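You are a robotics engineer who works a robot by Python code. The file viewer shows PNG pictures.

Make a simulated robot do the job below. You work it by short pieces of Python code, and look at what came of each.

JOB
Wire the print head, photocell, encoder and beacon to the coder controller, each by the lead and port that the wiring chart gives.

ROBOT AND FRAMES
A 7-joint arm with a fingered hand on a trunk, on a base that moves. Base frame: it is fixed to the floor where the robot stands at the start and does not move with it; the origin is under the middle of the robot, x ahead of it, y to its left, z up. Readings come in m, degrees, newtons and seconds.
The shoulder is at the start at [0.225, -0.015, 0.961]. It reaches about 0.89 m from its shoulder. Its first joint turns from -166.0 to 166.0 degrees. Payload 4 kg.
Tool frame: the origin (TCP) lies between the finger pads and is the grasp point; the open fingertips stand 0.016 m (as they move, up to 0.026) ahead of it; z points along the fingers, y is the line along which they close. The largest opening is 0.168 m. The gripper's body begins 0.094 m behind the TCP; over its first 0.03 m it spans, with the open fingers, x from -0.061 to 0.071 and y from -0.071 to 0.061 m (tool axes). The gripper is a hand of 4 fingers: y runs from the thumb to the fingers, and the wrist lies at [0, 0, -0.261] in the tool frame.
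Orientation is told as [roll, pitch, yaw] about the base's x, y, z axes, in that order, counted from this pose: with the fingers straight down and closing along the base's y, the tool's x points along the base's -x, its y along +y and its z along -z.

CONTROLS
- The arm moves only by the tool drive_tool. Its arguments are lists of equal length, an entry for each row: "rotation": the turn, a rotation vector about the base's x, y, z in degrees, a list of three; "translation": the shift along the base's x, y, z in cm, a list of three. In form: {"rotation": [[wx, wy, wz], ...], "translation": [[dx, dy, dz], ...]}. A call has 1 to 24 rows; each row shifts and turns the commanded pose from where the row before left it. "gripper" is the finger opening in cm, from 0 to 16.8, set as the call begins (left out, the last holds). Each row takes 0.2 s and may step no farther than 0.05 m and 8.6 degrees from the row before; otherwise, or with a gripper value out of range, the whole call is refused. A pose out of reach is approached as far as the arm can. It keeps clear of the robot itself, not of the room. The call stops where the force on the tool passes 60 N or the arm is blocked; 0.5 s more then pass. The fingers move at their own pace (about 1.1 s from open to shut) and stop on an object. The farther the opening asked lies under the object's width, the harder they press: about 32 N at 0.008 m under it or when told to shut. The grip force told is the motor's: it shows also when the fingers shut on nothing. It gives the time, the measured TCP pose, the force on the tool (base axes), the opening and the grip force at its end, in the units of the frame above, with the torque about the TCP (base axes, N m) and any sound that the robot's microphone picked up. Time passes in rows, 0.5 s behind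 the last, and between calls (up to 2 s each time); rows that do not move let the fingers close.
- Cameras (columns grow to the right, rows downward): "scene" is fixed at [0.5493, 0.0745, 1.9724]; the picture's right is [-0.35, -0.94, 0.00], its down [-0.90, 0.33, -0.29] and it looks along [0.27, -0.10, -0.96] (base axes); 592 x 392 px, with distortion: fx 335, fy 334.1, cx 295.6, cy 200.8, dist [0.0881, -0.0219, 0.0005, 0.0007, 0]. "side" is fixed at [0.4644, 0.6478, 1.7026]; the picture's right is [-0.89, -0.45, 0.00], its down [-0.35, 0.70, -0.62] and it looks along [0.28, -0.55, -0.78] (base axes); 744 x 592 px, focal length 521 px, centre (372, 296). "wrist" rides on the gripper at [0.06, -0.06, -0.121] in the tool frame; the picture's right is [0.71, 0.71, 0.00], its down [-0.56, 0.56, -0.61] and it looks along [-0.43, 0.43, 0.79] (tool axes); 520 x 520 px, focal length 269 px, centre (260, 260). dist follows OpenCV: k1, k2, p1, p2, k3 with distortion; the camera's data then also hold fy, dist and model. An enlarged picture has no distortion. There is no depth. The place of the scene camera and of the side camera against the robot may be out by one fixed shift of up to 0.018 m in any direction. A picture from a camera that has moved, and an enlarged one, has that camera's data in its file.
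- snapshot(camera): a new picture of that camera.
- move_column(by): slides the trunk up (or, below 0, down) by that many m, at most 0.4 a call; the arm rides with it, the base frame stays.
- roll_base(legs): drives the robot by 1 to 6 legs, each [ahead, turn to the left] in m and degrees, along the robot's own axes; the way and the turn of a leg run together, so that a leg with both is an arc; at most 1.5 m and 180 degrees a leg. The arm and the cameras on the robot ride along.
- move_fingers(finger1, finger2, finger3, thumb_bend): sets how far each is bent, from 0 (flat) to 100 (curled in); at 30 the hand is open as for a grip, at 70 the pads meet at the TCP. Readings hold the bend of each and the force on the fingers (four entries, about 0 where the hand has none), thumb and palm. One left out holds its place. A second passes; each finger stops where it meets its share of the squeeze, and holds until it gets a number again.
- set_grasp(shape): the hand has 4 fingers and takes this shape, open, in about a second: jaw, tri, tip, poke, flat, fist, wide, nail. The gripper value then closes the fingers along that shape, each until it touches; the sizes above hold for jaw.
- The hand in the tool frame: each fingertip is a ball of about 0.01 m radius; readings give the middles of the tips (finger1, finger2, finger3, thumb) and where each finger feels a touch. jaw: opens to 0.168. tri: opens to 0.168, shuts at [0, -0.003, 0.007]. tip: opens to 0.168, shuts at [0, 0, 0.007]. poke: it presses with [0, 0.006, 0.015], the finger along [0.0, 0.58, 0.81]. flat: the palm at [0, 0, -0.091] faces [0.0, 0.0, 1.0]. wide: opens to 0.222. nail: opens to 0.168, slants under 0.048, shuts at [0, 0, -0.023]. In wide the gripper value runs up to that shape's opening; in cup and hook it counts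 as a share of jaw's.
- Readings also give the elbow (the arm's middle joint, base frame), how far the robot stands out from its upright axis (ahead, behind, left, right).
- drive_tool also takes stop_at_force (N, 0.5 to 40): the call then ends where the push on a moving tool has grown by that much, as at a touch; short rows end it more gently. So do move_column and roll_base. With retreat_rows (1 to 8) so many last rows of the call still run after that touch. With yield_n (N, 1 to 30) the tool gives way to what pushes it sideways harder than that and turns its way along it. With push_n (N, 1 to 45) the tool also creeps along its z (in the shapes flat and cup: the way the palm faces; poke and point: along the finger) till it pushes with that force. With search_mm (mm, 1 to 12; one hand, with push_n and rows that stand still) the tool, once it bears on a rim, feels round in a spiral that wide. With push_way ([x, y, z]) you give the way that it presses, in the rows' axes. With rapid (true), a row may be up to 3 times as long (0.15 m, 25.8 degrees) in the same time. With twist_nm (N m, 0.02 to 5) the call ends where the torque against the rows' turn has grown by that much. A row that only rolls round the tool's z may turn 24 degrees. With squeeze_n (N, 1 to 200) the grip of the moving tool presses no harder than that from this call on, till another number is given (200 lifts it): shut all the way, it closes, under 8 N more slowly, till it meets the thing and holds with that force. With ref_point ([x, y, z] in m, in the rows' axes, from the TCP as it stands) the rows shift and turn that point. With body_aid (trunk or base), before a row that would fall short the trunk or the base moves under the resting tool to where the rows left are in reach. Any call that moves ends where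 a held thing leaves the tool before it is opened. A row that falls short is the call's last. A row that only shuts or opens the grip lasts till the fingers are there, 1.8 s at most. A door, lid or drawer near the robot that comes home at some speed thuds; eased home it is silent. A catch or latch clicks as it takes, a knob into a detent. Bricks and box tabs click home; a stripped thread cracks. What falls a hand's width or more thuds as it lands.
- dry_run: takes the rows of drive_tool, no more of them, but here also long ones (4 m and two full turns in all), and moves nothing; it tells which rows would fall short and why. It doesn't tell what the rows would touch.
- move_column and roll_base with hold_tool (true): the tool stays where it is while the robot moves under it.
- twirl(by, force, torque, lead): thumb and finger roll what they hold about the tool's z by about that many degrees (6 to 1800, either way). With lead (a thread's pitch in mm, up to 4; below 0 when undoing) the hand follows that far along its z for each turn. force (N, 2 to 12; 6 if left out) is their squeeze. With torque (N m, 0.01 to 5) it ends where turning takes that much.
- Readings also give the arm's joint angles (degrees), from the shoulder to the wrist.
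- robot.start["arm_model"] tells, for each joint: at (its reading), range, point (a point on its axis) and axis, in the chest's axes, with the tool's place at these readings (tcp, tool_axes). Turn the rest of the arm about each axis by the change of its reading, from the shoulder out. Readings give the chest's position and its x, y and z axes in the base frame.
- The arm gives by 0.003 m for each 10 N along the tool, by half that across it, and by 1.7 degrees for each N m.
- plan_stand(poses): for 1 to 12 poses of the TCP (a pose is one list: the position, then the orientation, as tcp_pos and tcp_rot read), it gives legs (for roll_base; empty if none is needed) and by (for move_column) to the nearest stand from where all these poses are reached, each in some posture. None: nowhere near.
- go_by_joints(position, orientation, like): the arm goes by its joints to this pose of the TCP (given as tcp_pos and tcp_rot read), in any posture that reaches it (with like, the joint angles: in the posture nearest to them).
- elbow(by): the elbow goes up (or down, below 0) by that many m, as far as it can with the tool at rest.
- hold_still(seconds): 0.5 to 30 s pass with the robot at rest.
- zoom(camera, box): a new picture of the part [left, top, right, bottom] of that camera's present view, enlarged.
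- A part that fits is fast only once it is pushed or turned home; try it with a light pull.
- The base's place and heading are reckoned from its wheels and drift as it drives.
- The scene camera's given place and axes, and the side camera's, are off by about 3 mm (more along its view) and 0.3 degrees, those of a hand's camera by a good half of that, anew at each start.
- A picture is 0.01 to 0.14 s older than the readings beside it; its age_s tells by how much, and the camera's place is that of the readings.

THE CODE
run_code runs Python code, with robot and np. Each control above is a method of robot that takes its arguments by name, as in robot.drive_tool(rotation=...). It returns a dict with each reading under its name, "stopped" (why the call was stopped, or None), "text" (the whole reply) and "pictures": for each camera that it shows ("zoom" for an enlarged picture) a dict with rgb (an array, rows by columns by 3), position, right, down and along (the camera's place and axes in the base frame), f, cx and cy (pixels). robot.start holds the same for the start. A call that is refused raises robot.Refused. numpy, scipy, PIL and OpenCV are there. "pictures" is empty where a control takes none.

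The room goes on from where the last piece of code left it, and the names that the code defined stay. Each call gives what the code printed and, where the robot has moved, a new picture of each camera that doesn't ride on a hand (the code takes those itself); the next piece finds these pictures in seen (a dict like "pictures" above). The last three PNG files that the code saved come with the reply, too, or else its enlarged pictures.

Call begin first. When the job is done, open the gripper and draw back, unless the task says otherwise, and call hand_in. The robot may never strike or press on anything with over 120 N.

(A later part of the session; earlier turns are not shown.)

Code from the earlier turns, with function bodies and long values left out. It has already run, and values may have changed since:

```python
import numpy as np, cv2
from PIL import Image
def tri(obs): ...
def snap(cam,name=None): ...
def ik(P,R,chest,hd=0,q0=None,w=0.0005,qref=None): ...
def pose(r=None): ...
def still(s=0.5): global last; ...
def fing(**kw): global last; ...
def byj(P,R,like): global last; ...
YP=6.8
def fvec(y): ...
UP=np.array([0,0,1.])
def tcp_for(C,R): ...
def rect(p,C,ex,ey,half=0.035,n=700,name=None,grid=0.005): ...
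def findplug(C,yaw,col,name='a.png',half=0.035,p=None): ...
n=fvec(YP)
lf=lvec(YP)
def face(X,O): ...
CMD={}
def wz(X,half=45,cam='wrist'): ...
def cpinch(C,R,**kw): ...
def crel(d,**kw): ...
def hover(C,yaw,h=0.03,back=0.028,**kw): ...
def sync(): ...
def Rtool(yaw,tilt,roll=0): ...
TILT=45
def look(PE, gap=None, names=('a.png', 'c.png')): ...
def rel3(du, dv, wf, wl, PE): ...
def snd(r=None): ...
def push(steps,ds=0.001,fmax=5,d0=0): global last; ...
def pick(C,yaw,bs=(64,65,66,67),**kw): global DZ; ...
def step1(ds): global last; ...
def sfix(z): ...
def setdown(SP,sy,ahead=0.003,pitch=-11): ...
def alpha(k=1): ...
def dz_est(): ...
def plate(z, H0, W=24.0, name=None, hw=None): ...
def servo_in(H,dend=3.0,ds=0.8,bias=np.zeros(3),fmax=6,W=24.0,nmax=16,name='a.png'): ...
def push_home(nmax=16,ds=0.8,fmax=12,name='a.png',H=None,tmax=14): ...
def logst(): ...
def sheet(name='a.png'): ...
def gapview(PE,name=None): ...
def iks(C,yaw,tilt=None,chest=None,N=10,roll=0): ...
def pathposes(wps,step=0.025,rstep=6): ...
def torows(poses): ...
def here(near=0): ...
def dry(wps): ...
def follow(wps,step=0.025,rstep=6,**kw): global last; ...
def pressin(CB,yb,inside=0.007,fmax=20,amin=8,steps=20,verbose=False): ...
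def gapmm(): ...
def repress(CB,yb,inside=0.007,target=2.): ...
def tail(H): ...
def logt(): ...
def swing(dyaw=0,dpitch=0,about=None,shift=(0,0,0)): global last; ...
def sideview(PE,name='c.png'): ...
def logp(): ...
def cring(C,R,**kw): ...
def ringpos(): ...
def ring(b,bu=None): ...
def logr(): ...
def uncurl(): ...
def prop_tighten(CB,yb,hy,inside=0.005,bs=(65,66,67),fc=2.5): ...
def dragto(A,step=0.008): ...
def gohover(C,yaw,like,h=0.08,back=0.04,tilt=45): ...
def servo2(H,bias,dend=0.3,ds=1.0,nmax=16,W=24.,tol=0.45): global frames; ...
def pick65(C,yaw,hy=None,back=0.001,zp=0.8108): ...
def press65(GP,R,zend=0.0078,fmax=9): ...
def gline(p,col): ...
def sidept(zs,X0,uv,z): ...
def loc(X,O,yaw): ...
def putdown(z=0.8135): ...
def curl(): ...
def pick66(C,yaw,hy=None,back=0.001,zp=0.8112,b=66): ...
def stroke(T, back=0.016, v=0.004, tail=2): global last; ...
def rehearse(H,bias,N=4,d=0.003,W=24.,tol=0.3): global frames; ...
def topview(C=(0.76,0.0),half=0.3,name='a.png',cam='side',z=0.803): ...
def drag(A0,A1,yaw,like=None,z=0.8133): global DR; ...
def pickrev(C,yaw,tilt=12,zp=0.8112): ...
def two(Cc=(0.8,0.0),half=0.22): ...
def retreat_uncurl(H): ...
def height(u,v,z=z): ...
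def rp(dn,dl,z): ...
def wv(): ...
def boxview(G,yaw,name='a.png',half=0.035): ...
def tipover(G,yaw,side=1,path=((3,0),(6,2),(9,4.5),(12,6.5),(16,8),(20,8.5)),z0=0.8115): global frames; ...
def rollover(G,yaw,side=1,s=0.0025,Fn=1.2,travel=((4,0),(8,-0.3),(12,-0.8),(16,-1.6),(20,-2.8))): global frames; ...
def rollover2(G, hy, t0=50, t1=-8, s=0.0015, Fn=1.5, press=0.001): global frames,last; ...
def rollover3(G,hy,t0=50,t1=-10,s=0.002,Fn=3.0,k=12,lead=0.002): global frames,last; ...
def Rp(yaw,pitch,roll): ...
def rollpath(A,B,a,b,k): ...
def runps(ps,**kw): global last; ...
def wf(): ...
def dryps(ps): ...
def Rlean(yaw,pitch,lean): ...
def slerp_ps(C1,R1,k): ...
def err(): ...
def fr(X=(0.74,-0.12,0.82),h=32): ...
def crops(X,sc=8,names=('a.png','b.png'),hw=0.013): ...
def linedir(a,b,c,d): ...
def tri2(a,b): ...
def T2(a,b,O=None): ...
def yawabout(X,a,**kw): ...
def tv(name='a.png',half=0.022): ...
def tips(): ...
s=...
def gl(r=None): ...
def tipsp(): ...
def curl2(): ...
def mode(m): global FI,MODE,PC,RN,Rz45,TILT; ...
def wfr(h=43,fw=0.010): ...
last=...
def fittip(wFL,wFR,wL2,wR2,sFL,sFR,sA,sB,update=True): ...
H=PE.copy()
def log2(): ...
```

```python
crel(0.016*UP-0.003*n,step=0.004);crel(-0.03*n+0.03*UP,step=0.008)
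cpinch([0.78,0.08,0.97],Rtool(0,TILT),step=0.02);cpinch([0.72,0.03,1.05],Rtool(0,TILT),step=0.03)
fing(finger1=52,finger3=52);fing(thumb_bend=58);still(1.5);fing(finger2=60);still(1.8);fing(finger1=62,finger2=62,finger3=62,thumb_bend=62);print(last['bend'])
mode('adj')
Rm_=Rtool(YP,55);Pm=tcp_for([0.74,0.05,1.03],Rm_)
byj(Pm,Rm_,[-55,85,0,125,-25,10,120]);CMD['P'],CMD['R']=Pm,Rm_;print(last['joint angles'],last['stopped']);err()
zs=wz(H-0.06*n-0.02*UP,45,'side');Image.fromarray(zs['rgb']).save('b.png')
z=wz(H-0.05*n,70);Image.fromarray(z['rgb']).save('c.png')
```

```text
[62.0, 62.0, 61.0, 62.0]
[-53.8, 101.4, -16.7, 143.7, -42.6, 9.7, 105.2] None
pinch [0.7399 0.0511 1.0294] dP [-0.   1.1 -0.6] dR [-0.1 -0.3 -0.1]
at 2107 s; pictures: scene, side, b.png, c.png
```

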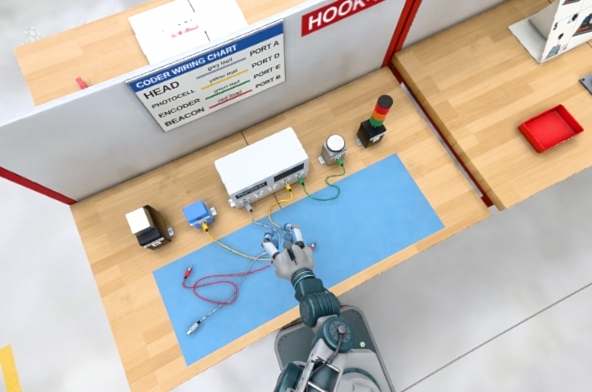

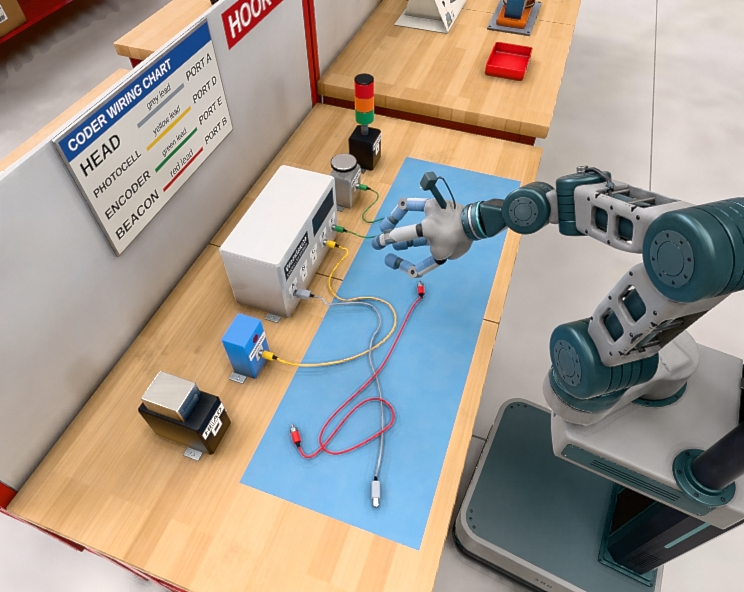

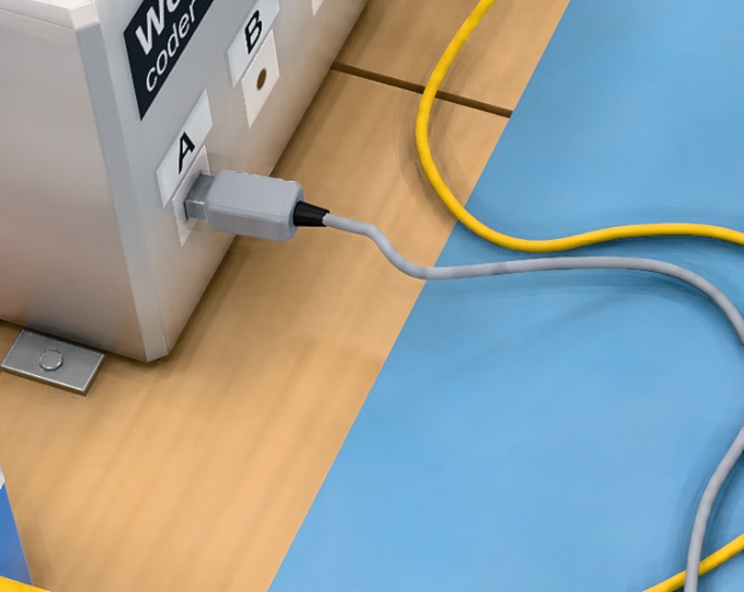

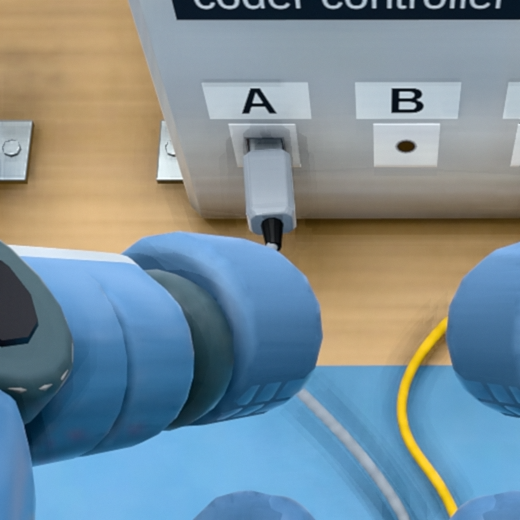

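```python
s1=sfix(zs)
for nm,a,b in (('socket top mid',(265,138),(192,189)),('boot base',(272,226),(299,211)),('boot end',(275,248),(326,218))):
    X,r=tri([(z,a),(s1,b)]);print(nm,face(X,H),np.round(r*1000,1))
cring(rp(-75,-2,0.92),Rtool(YP,62),step=0.02);sync();err();print(last['joint angles'])
cring(rp(-52,-2,0.885),Rtool(YP,66),step=0.01)
frames=[];wv();z=wz(H-0.04*n,75);rect(z,H-0.04*n,-lf,n,half=0.045,name='a.png')
```

```text
socket top mid [-0.2 -0.3  4.1] [0.3 0.3]
boot base [-35.9  -4.1   3.1] [0.9 0.9]
boot end [-44.4  -5.2   2.1] [0.7 0.7]
pinch [0.8458 0.1049 0.9322] dP [ 0.5 -0.5 -0.2] dR [ 0.1 -0.1  0. ]
[-65.3, 86.2, 20.8, 130.0, -27.7, -26.9, 107.8]
[-52.   -2.   35.4] [ 0.2  0.2 -0.1] [0.0, 0.0, 0.0, 0.1, 0.0, 0.0]
at 2111 s; pictures: scene, side, a.png
```

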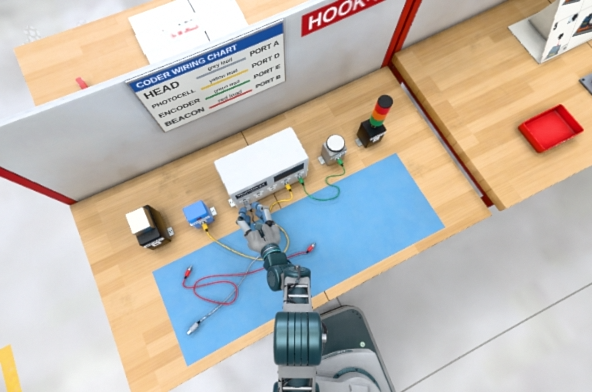

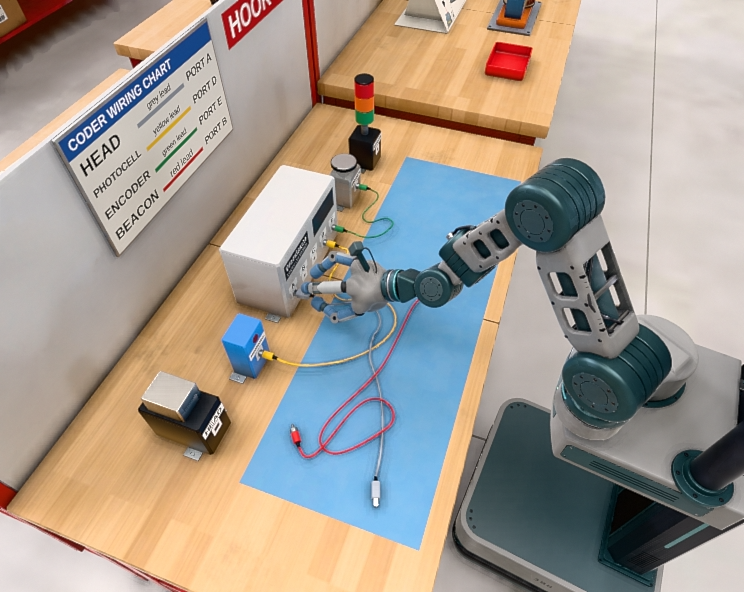

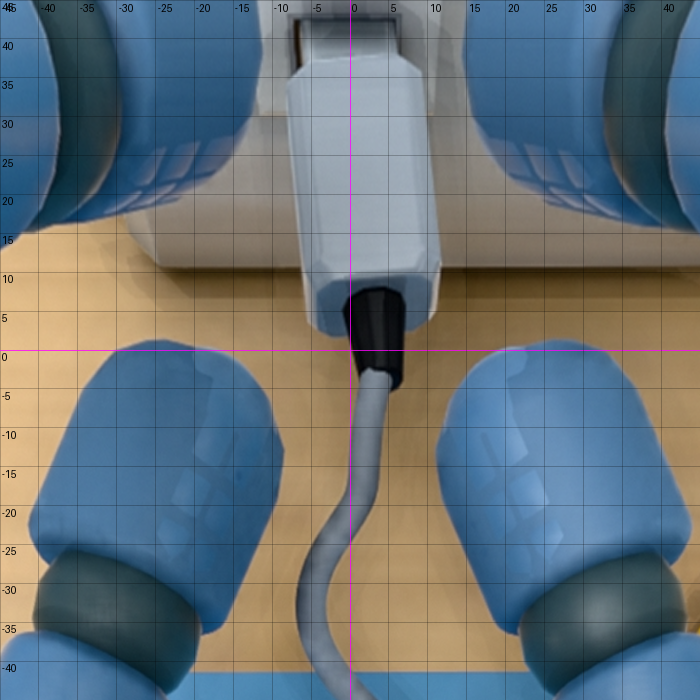

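```python
frames=[]
cring(rp(-48.5,-2.5,0.863),Rtool(YP,66),step=0.004);wv()
ring(66);ring(67,66);wv()
cring(rp(-48,-2.5,0.8510),Rtool(YP,78),step=0.003,rstep=2.5);wv()
ring(68);wv();sheet()
```

```text
[-48.5  -2.5  13.4] [ 0.5  0.5 -0.1] [0.0, 0.0, 0.0, 0.1, 0.0, 0.1]
[66.0, 66.0, 66.0, 66.0] [0.0, 0.0, 0.1, 0.1, 0.1, 0.0] [ 0.   0.1 -0.3]
[66.0, 67.0, 67.0, 66.0] [0.1, 0.1, 0.1, 0.1, 0.0, 0.0] [-0.2 -0.1 -0. ]
[-48.5  -2.5  13.4] [-0.2 -0.1 -0. ] [0.1, 0.1, 0.1, 0.1, 0.0, 0.0]
[-48.   -2.5   1.4] [-0.5 -0.2 -0.2] [0.0, 0.0, 0.0, 0.0, 0.0, 0.0]
[68.0, 68.0, 68.0, 68.0] [0.1, 0.0, 0.0, 0.0, 0.1, 0.0] [-0.1 -0.3  0.1]
[-48.   -2.5   1.4] [-0.1 -0.3  0.1] [0.1, 0.0, 0.0, 0.0, 0.1, 0.0]
at 2117 s; pictures: scene, side, a.png
```

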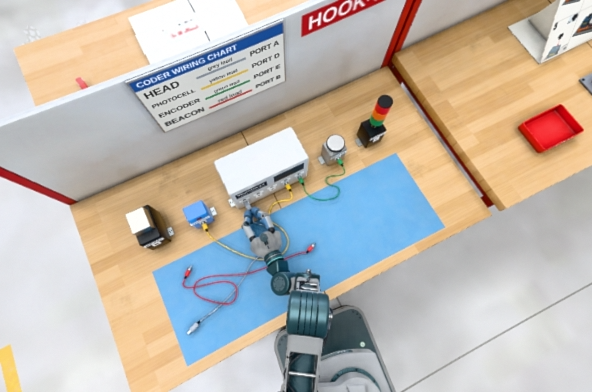

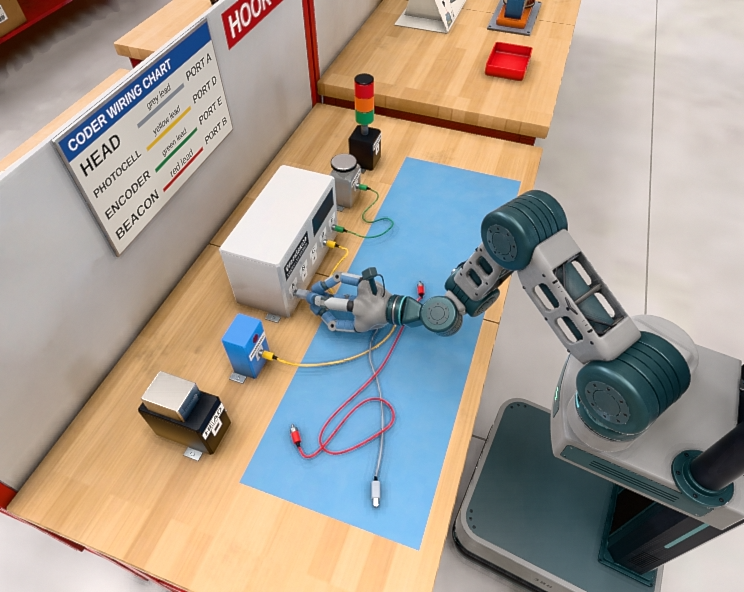

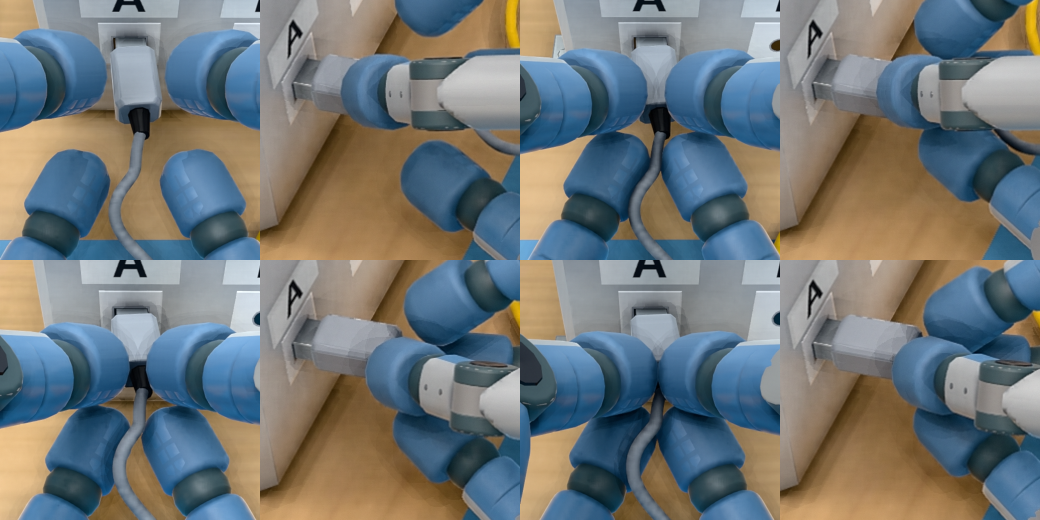

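```python
frames=[]
step1(0.002*n+0.0004*lf);ring(70);logr()
for i in range(18):
    d=face(ringpos(),H)
    step1(0.001*n+(0.0003*lf if d[1]<-0.3 else 0*lf)+(-0.0002*UP if d[2]>0.5 else 0*UP));F=logr()
    if F[0]<-17 or snd(): break
sheet()
```

```text
[68.0, 69.0, 68.0, 69.0] [2.4, 6.9, 0.0, 0.0, 7.0, 0.1] [-1.4 -0.1  0.4]
ring [-46.   -2.1   1.4] F [-1.4 -0.1  0.4] fing [2.4, 6.9, 0.0] 7.0 [68.0, 69.0, 68.0, 69.0] []
ring [-45.   -1.8   1.2] F [-4.8  0.   0.4] fing [1.2, 2.1, 0.0] 8.8 [70.0, 68.0, 68.0, 70.0] []
ring [-44.   -1.5   1. ] F [-4.3 -0.2  0.2] fing [4.0, 3.2, 0.7] 0.8 [70.0, 70.0, 68.0, 69.0] []
ring [-43.   -1.2   0.8] F [-8.1  0.3  1. ] fing [0.0, 3.8, 0.5] 5.3 [70.0, 68.0, 69.0, 70.0] []
ring [-42.   -0.9   0.6] F [-8.4  1.1  1.5] fing [0.5, 4.0, 0.6] 5.3 [70.0, 69.0, 69.0, 70.0] []
ring [-41.   -0.6   0.4] F [-11.3   0.5   1.7] fing [0.6, 4.5, 0.8] 7.4 [70.0, 69.0, 69.0, 70.0] []
ring [-40.   -0.3   0.4] F [-12.1   0.2   1.3] fing [0.5, 4.7, 0.7] 7.7 [70.0, 69.0, 69.0, 70.0] []
ring [-39.   -0.3   0.4] F [-14.1   0.6   2.1] fing [0.7, 4.8, 0.9] 9.1 [70.0, 69.0, 69.0, 70.0] []
ring [-38.   -0.3   0.4] F [-11.9  -0.1   1.8] fing [3.9, 2.7, 2.5] 0.0 [69.0, 69.0, 69.0, 69.0] ['heard: snap']
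at 2127 s; pictures: scene, side, a.png
```

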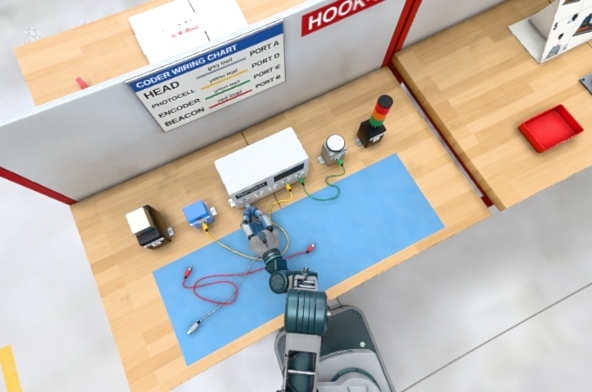

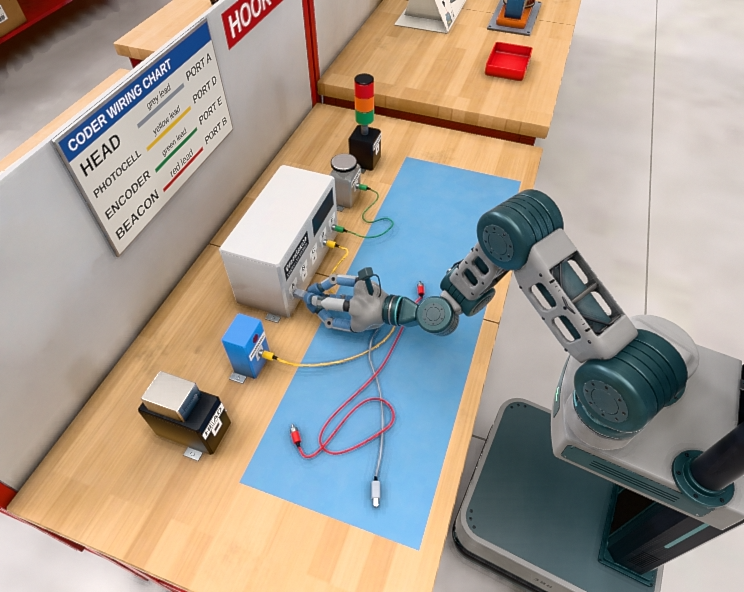

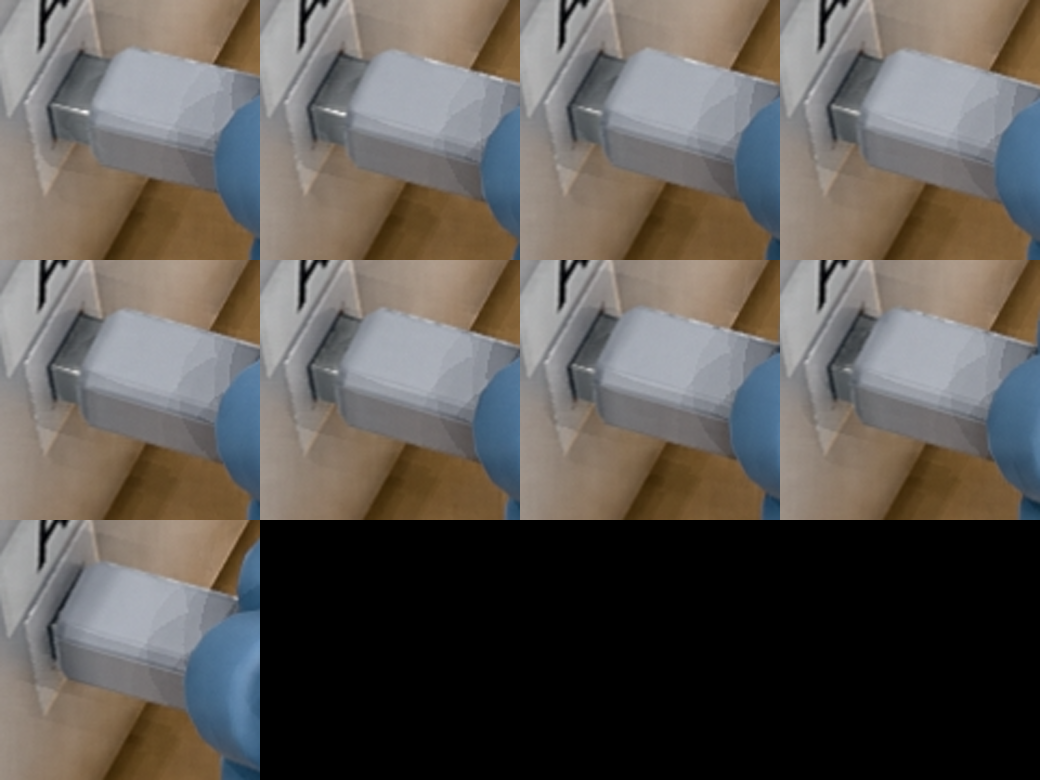

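```python
frames=[]
for i in range(6):
    step1(0.001*n);F=logr()
    if F[0]<-18.5: break
sheet()
```

```text
ring [-37.   -0.3   0.4] F [-12.4  -0.9   2.1] fing [5.1, 7.8, 0.3] 4.9 [70.0, 69.0, 69.0, 70.0] []
ring [-36.   -0.3   0.4] F [-13.7   0.2   2. ] fing [6.4, 7.8, 0.9] 4.7 [70.0, 69.0, 69.0, 70.0] []
ring [-35.   -0.3   0.4] F [-13.5   0.1   2. ] fing [6.5, 7.6, 1.0] 4.7 [70.0, 69.0, 69.0, 70.0] []
ring [-34.   -0.3   0.4] F [-17.1   0.3   2.6] fing [7.8, 7.7, 0.8] 5.7 [70.0, 69.0, 69.0, 70.0] []
ring [-33.   -0.3   0.4] F [-18.8   0.8   4.6] fing [9.3, 3.2, 1.1] 1.6 [70.0, 69.0, 69.0, 69.0] []
at 2132 s; pictures: scene, side, a.png
```

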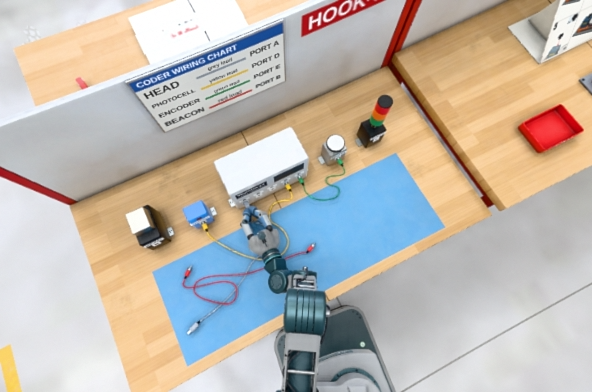

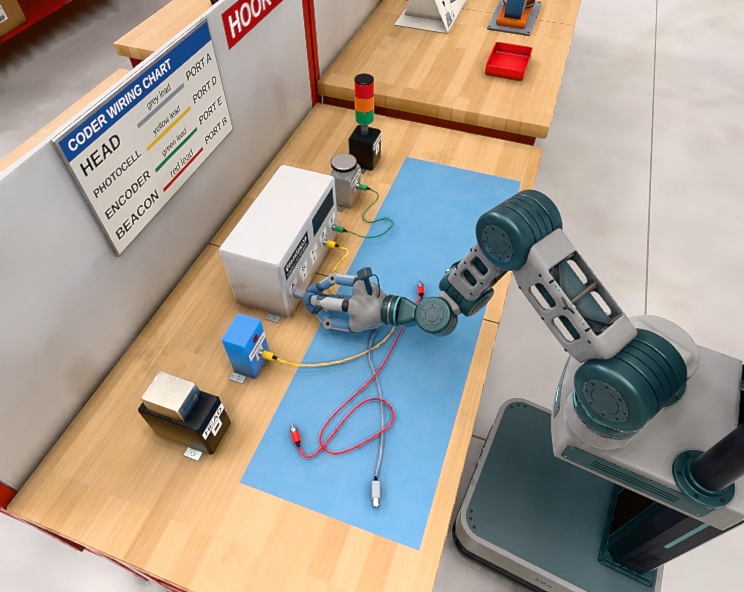

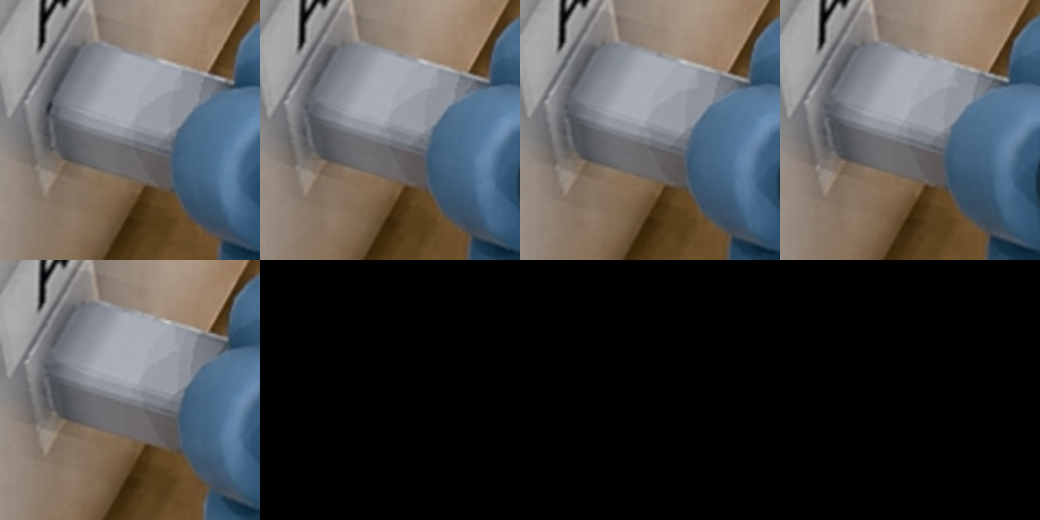

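```python
frames=[]
step1(-0.003*n);step1(-0.003*n);ring(66);logr()
cring(rp(-47,-0.3,0.853),Rtool(YP,69),step=0.003,rstep=2.5);ring(62);wv()
cring(rp(-55,-0.3,0.89),Rtool(YP,62),step=0.006);wv()
cring(rp(-120,-20,0.98),Rtool(YP,50),step=0.02)
cring([0.70,-0.12,1.0],Rtool(0,45),step=0.03);sheet('b.png')
topview((0.75,0.15),0.36,name='a.png')
```

```text
[66.0, 66.0, 66.0, 66.0] [0.0, 0.0, 0.1, 0.1, 0.1, 0.0] [-1.4  0.2  0.6]
ring [-39.   -0.3   0.4] F [-1.4  0.2  0.6] fing [0.0, 0.0, 0.1] 0.1 [66.0, 66.0, 66.0, 66.0] []
[62.0, 62.0, 62.0, 62.0] [0.1, 0.1, 0.0, 0.0, 0.1, 0.0] [-0.1  0.1  0.1]
[-47.   -0.3   3.4] [-0.1  0.1  0.1] [0.1, 0.1, 0.0, 0.0, 0.1, 0.0]
[-55.   -0.3  40.4] [-0.4 -0.6  0.4] [0.1, 0.1, 0.0, 0.0, 0.1, 0.0]
at 2143 s; pictures: scene, side, b.png, a.png
```

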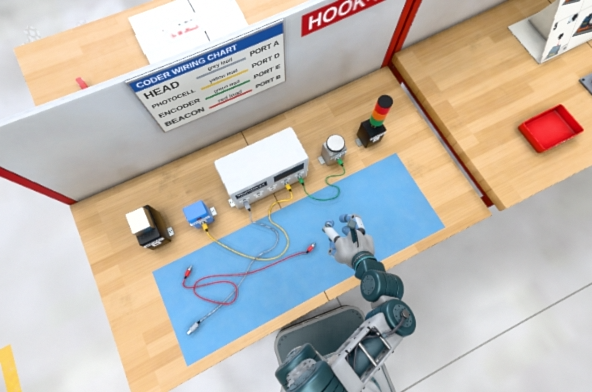

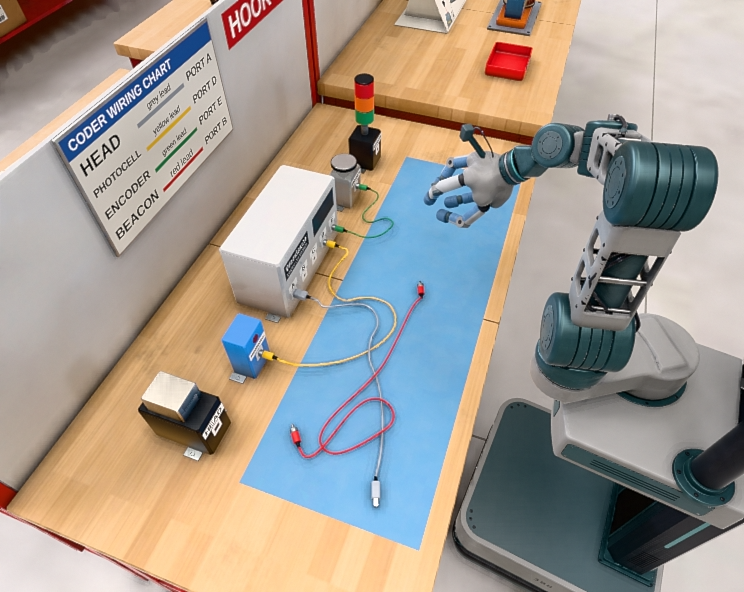

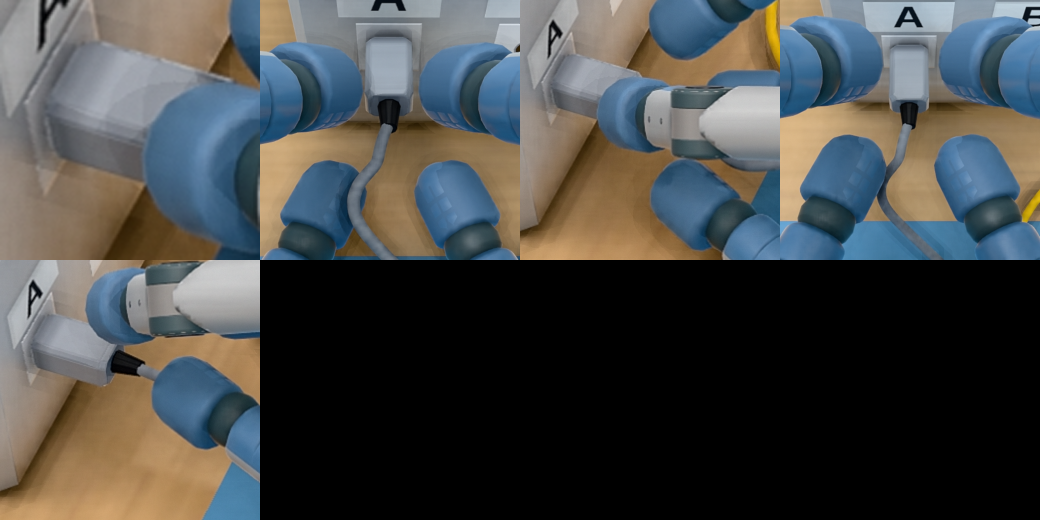

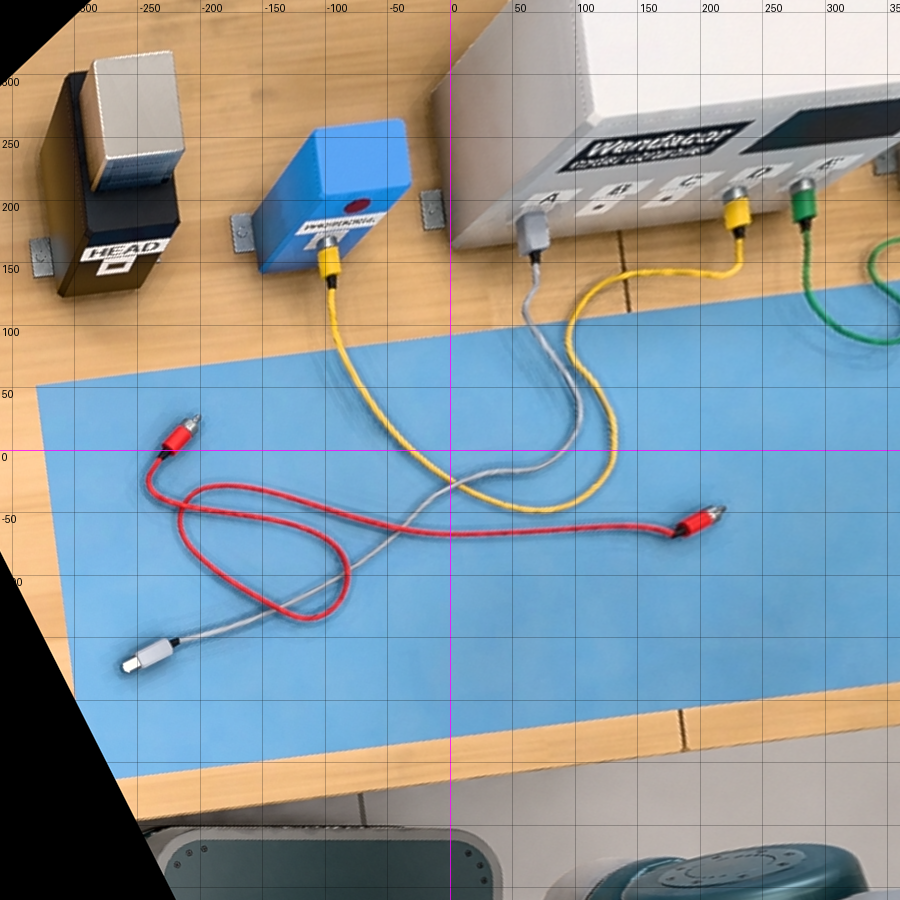

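```python
mode('adj');curl();fing(finger1=62,thumb_bend=62)
for C,yw in (([0.757,0.367,0.811],-45),([0.67,0.20,0.835],-100),([0.615,0.08,0.835],-100),([0.60,-0.08,0.835],-90),([0.63,-0.25,0.835],-85),([0.72,-0.38,0.812],-80)):
    print(C,yw,iks(np.array(C),yw,N=12))
```

```text
[62.0, 100.0, 88.0, 62.0] [[-0.5, -24.4, -55.2], [16.6, 0.0, -24.9]]
[0.757, 0.367, 0.811] -45 [array([-87.,  36.,  79.,  36.,  73.,  43., 169.]), array([ -55.,   -7.,   63.,   68.,   65.,   42., -166.])]
[0.67, 0.2, 0.835] -100 [array([ -45.,   -4.,   61.,   72.,   84.,   69., -151.])]
[0.615, 0.08, 0.835] -100 [array([  -3.,  -54.,   38.,  112.,   44.,   67., -103.]), array([ -27.,  -21.,   33.,  121.,   44.,   57., -108.])]
[0.6, -0.08, 0.835] -90 [array([-146.,  134.,   73.,   43.,   75.,   44.,  172.]), array([  38.,  -93.,   32.,  124.,   44.,   54., -110.]), array([ -71.,   67.,   31.,  128.,   48.,   17., -148.])]
[0.63, -0.25, 0.835] -85 [array([-114.,  133.,   59.,   69.,   45.,   23.,  172.]), array([  63.,  -92.,   32.,  126.,   50.,   32., -134.]), array([ -42.,   66.,   28.,  131.,   38.,   -4., -171.])]
[0.72, -0.38, 0.812] -80 [array([-48.,  87.,  53.,  84.,  28.,   5., 164.]), array([  54.,  -54.,   40.,  115.,   45.,   11., -159.])]
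at 2148 s; pictures: scene, side
```

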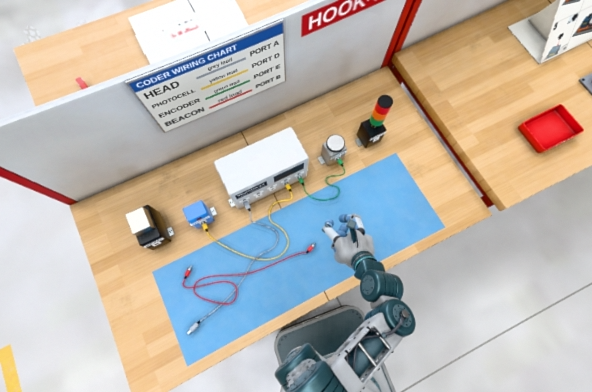

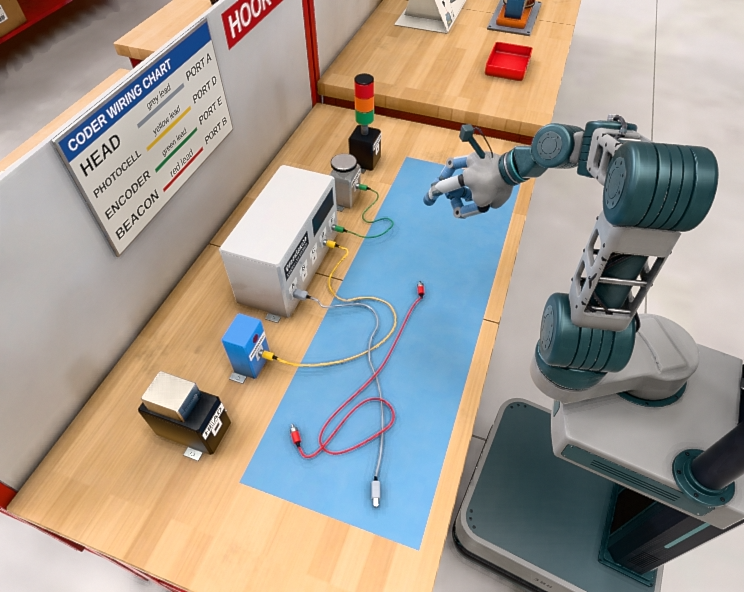

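```python
for C,yw in (([0.757,0.367,0.811],135),([0.67,0.20,0.835],90),([0.615,0.08,0.835],85),([0.60,-0.08,0.835],90),([0.63,-0.25,0.835],100),([0.72,-0.38,0.812],115)):
    print(C,yw,iks(np.array(C),yw,N=8))
C=np.array([0.757,0.367,0.807]);yaw=-45
s=[q for q in iks(C,135,N=12)];like=min(s,key=lambda q:np.abs(q-np.array([-17,81,38,120,-42,55,15])).sum());print(like)
cpinch([0.68,0.1,1.0],Rtool(70,45),step=0.03,rstep=8)
gohover(C,135,like,h=0.07,back=0.03)
hover(C,135,h=0.035,back=0.022);err()
C,yaw=findplug(C,yaw,'r');print(C,yaw)
```

```text
[0.757, 0.367, 0.811] 135 []
[0.67, 0.2, 0.835] 90 [array([-47.,  79.,  36., 118., -52.,  40.,  43.]), array([ 56., -71.,  38., 112., -44.,  12.,  76.])]
[0.615, 0.08, 0.835] 85 [array([-40.,  95.,  33., 123., -46.,  51.,  25.]), array([ 83., -82.,  35., 118., -47.,  16.,  66.])]
[0.6, -0.08, 0.835] 90 [array([ -3.,  69.,  36., 116., -43.,  65.,  12.]), array([ 81., -51.,  38., 115., -53.,  40.,  46.])]
[0.63, -0.25, 0.835] 100 []
[0.72, -0.38, 0.812] 115 []
Traceback (most recent call last):
  File "code301", line 4, in <module>
    s=[q for q in iks(C,135,N=12)];like=min(s,key=lambda q:np.abs(q-np.array([-17,81,38,120,-42,55,15])).sum());print(like)
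                                        ~~~^^^^^^^^^^^^^^^^^^^^^^^^^^^^^^^^^^^^^^^^^^^^^^^^^^^^^^^^^^^^^^^^^^^^
ValueError: min() iterable argument is empty
at 2148 s; pictures: none, as the robot has not moved
```

```python
W=[([0.757,0.367,0.811],-47),([0.735,0.29,0.835],-60),([0.67,0.20,0.835],-72),([0.62,0.08,0.835],-80),([0.605,-0.08,0.835],-85),([0.63,-0.25,0.835],-85),([0.72,-0.38,0.812],-80)]
chs=np.array(last['chest position']);print(chs)
for cz in (1.04,1.10):
  for tl in (45,):
    q=np.array([-55,-7,63,68,65,42,-166.])
    for C_,yw in W:
        R=Rtool(yw,tl);q,e=ik(tcp_for(C_,R),R,np.array([chs[0],chs[1],cz]),0,q);print(cz,C_,yw,np.round(q),round(e,4))
```

```text
[0.1882 0.0001 1.04  ]
1.04 [0.757, 0.367, 0.811] -47 [ -57.   -5.   66.   63.   68.   44. -169.] 0.0
1.04 [0.735, 0.29, 0.835] -60 [ -51.   -8.   55.   80.   67.   48. -158.] 0.0
1.04 [0.67, 0.2, 0.835] -72 [ -38.  -23.   41.  107.   56.   51. -131.] 0.0
1.04 [0.62, 0.08, 0.835] -80 [   1.  -69.   34.  121.   45.   58. -109.] 0.0
1.04 [0.605, -0.08, 0.835] -85 [  40.  -96.   32.  126.   45.   52. -112.] 0.0
1.04 [0.63, -0.25, 0.835] -85 [  63.  -92.   32.  126.   50.   32. -134.] 0.0
1.04 [0.72, -0.38, 0.812] -80 [  55.  -56.   41.  115.   45.   11. -159.] 0.0
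1.1 [0.757, 0.367, 0.811] -47 [ -55.   -7.   75.   59.   64.   42. -163.] 0.0
1.1 [0.735, 0.29, 0.835] -60 [ -47.  -12.   63.   78.   61.   46. -149.] 0.0
1.1 [0.67, 0.2, 0.835] -72 [ -30.  -33.   52.  103.   49.   49. -121.] 0.0
1.1 [0.62, 0.08, 0.835] -80 [   3.  -70.   45.  117.   38.   52. -101.] 0.0
1.1 [0.605, -0.08, 0.835] -85 [  39.  -94.   43.  124.   39.   44. -104.] 0.0
1.1 [0.63, -0.25, 0.835] -85 [  62.  -90.   44.  125.   46.   25. -127.] 0.0
1.1 [0.72, -0.38, 0.812] -80 [  53.  -53.   51.  112.   44.    5. -153.] 0.0
at 2148 s; pictures: none, as the robot has not moved
```

```python
last=robot.move_column(by=0.055);CMD['P'],CMD['R']=pose();print(last['chest position'])
R=Rtool(-55,45);P=tcp_for([0.67,0.30,1.02],R)
byj(P,R,[-45,-20,30,100,60,60,-150]);CMD['P'],CMD['R']=P,R;print(last['joint angles'],last['stopped'],last['chest position']);err()
C=np.array([0.757,0.367,0.807]);yaw=-45
ps=pathposes([here(-55),(C+[0,0,0.06]-0.03*fvec(-47),-47,45)],0.02,5);r=dryps(ps)
if 'every row' in r['text']:
    runps(ps);hover(C,-47,h=0.035,back=0.022);err();print(last['joint angles'])
    C,yaw=findplug(C,yaw,'r');print(C,yaw)
```

```text
[0.1875, -0.0002, 1.0955]
[-50.7, -19.6, 34.8, 89.2, 83.9, 54.0, -172.5] None [0.1872, 0.0003, 1.0947]
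pinch [0.6693 0.2986 1.0177] dP [-0.7 -1.4 -2.3] dR [ 0.2 -0.6  0.2]
every row is in reach
fingertips at the last pose, as now bent (base frame): [[0.724, 0.373, 0.868], [0.719, 0.43, 0.911], [0.71, 0.397, 0.886], [0.751, 0.398, 0.868]]
[-55.4, -10.5, 68.7, 57.9, 72.6, 47.0, -170.9]
pinch [0.7397 0.3829 0.8415] dP [-2.4 -0.3 -0.4] dR [ 0.3 -0.2  0.3]
[-54.2, -11.3, 70.8, 59.6, 68.4, 45.1, -166.0]
width 0.0137 len 0.0211 off [-0.0037 -0.0008] dyaw 1.2
[0.7591 0.3701 0.807 ] -43.75
at 2158 s; pictures: scene, side, a.png
```

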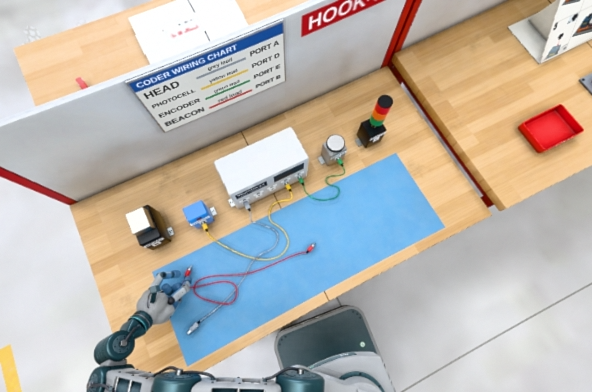

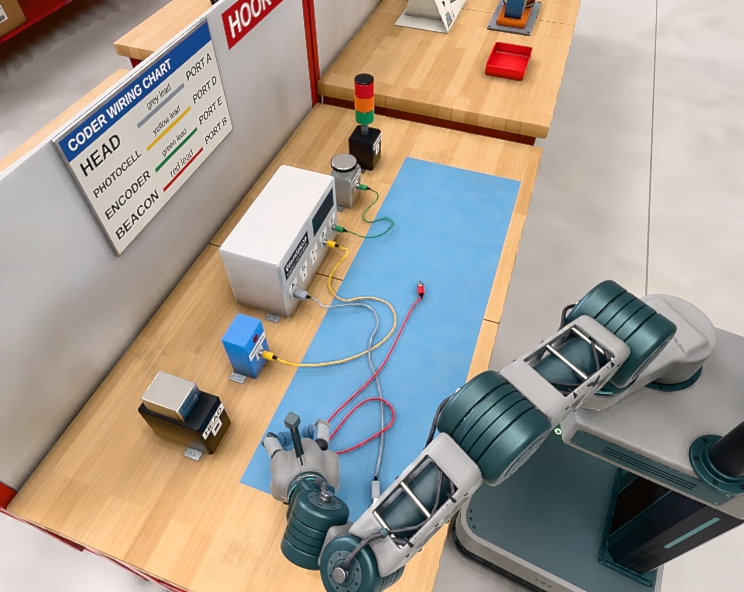

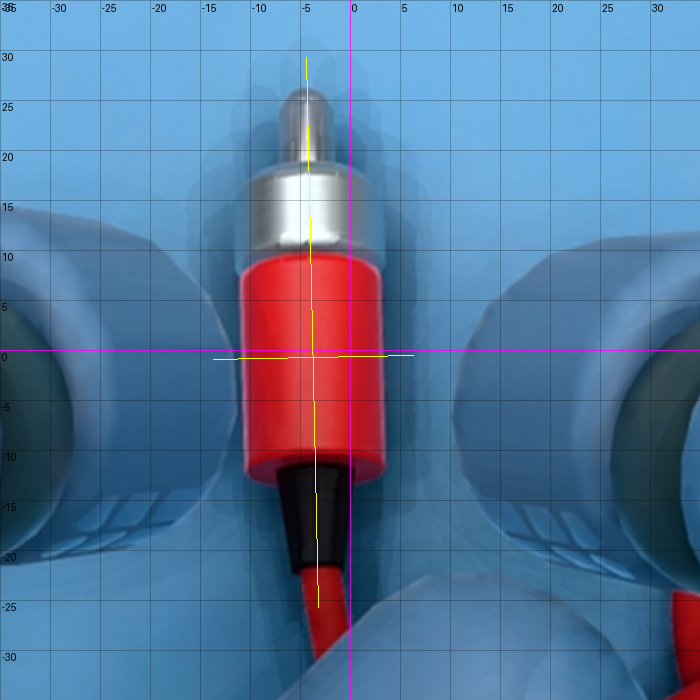

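```python
pick65(C,yaw,hy=-46);print(last['joint angles'])
if last['finger forces'][0]>2:
    wps=[here(-46),(np.array([0.755,0.36,0.835]),-48,45),(np.array([0.735,0.29,0.84]),-60,45),(np.array([0.675,0.20,0.84]),-72,45)]
    dryps(pathposes(wps,0.008,2.5));follow(wps,step=0.008,rstep=2.5);gl();err()
topview((0.70,0.2),0.25,name='a.png',cam='scene');snap('wrist','c.png')
```

```text
offset [-0.8 -0.6 -1.3] [0.8 0.6 0.6]
bend [62.0, 62.0] a [27.2  0.   7.2] b [  0.4 -25.6   7. ] F [0.0, 0.0, 0.1, 0.1, 0.1, 0.1] zw 0.8137 0.8134 W [ 0.4 -0.3 -0.2]
bend [64.0, 64.0] a [21.9  0.6  6.8] b [ -0.1 -21.8   6.2] F [0.0, 0.0, 0.0, 0.0, 0.1, 0.1] zw 0.8113 0.8120 W [ 0.3  0.  -0.3]
bend [65.0, 65.0] a [19.7  0.   6.4] b [ -0.4 -20.    6.4] F [3.6, 0.0, 0.0, 0.1, 3.5, 0.0] zw 0.8110 0.8110 | t0 [-0.3  6.8 -0.7] | t3 [ 1.1 -7.6 -1.4] W [ 2.3 -0.1  1. ]
bend [65.0, 65.0] a [19.7  0.   6.4] b [  0.2 -19.    6.6] F [3.6, 0.0, 0.1, 0.0, 3.5, 0.0] zw 0.8193 0.8190 | t0 [ 0.2  7.1 -1. ] | t3 [ 0.2 -6.8 -1. ] W [ 0.1 -0.1  0.2]
[-52.0, -11.6, 72.3, 61.8, 63.9, 41.9, -162.5]
every row is in reach
fingertips at the last pose, as now bent (base frame): [[0.66, 0.196, 0.839], [0.676, 0.244, 0.884], [0.655, 0.219, 0.86], [0.686, 0.204, 0.838]]
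[-47.0, -9.3, 49.3, 106.5, 50.1, 43.2, -126.1]
bend [65.0, 65.0] a [19.7  0.   6.4] b [  0.2 -19.    6.6] F [3.5, 0.1, 0.0, 0.1, 3.6, 0.0] zw 0.8388 0.8385 | t0 [-0.1  7.2 -2.1] | t3 [ 0.9 -6.9 -0.9] W [ 0.1 -0.1  1. ]
pinch [0.6734 0.1987 0.8385] dP [-1.6 -1.3 -1.5] dR [-0.1 -0.3  0.1]
at 2174 s; pictures: scene, side, a.png, c.png
```

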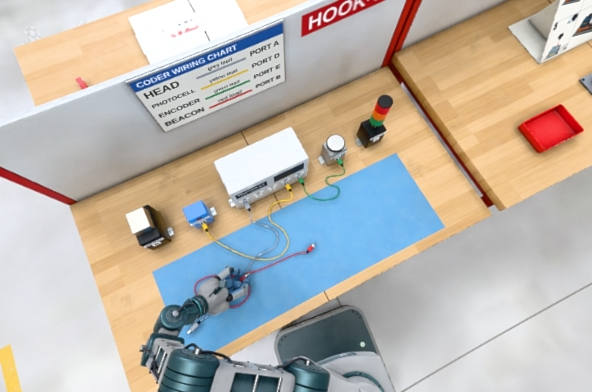

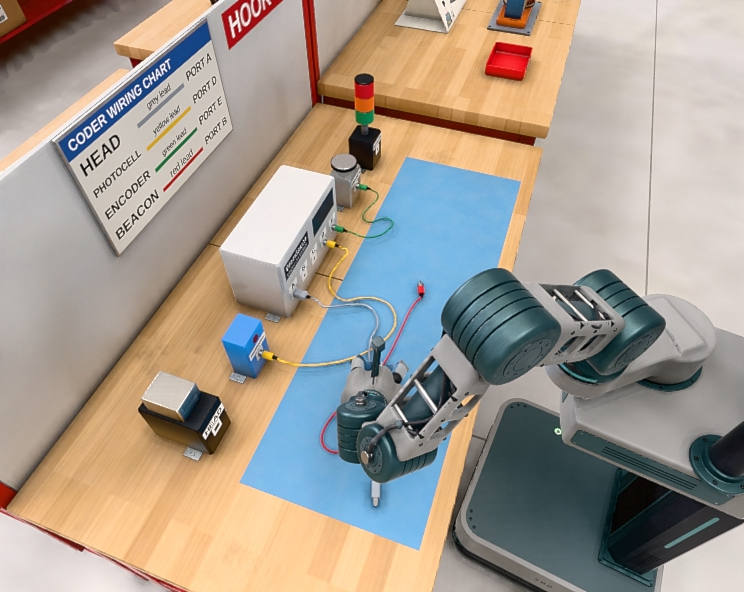

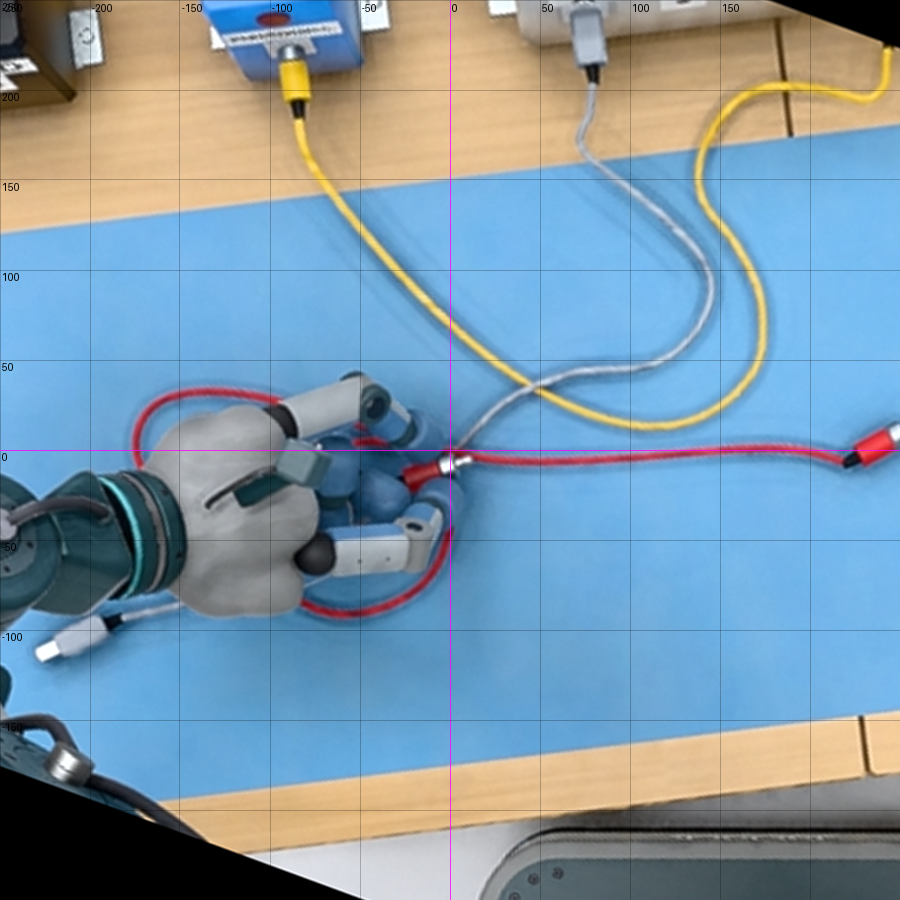

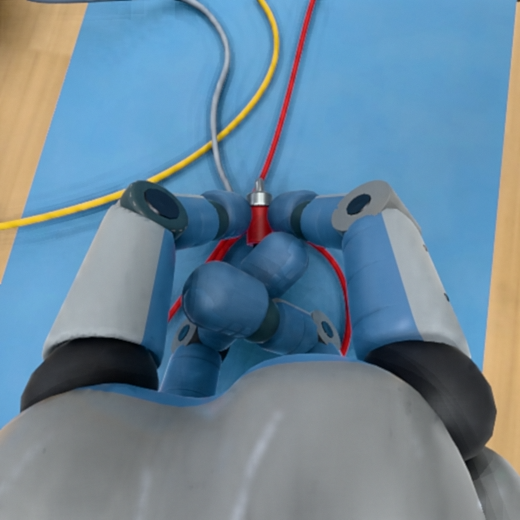

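```python
wps=[here(-72),(np.array([0.625,0.08,0.845]),-80,45),(np.array([0.61,-0.02,0.845]),-85,45)]
dryps(pathposes(wps,0.008,2.5));follow(wps,step=0.008,rstep=2.5);gl();err()
topview((0.70,0.15),0.27,name='a.png');snap('wrist','c.png')
```

```text
every row is in reach
fingertips at the last pose, as now bent (base frame): [[0.595, -0.021, 0.844], [0.622, 0.023, 0.89], [0.595, 0.002, 0.865], [0.622, -0.019, 0.843]]
[-33.2, -3.2, 34.4, 145.5, 40.6, 21.1, -111.6]
bend [65.0, 65.0] a [19.7  0.   6.4] b [  0.3 -18.9   5.9] F [3.4, 0.0, 0.0, 0.0, 3.4, 0.1] zw 0.8445 0.8449 | t0 [-0.4  7.1 -2. ] | t3 [ 0.3 -6.1 -2.3] W [-0.8 -0.   0.2]
pinch [ 0.6081 -0.0199  0.8443] dP [-1.9  0.1 -0.6] dR [ 0.3 -0.5  0.1]
at 2181 s; pictures: scene, side, a.png, c.png
```

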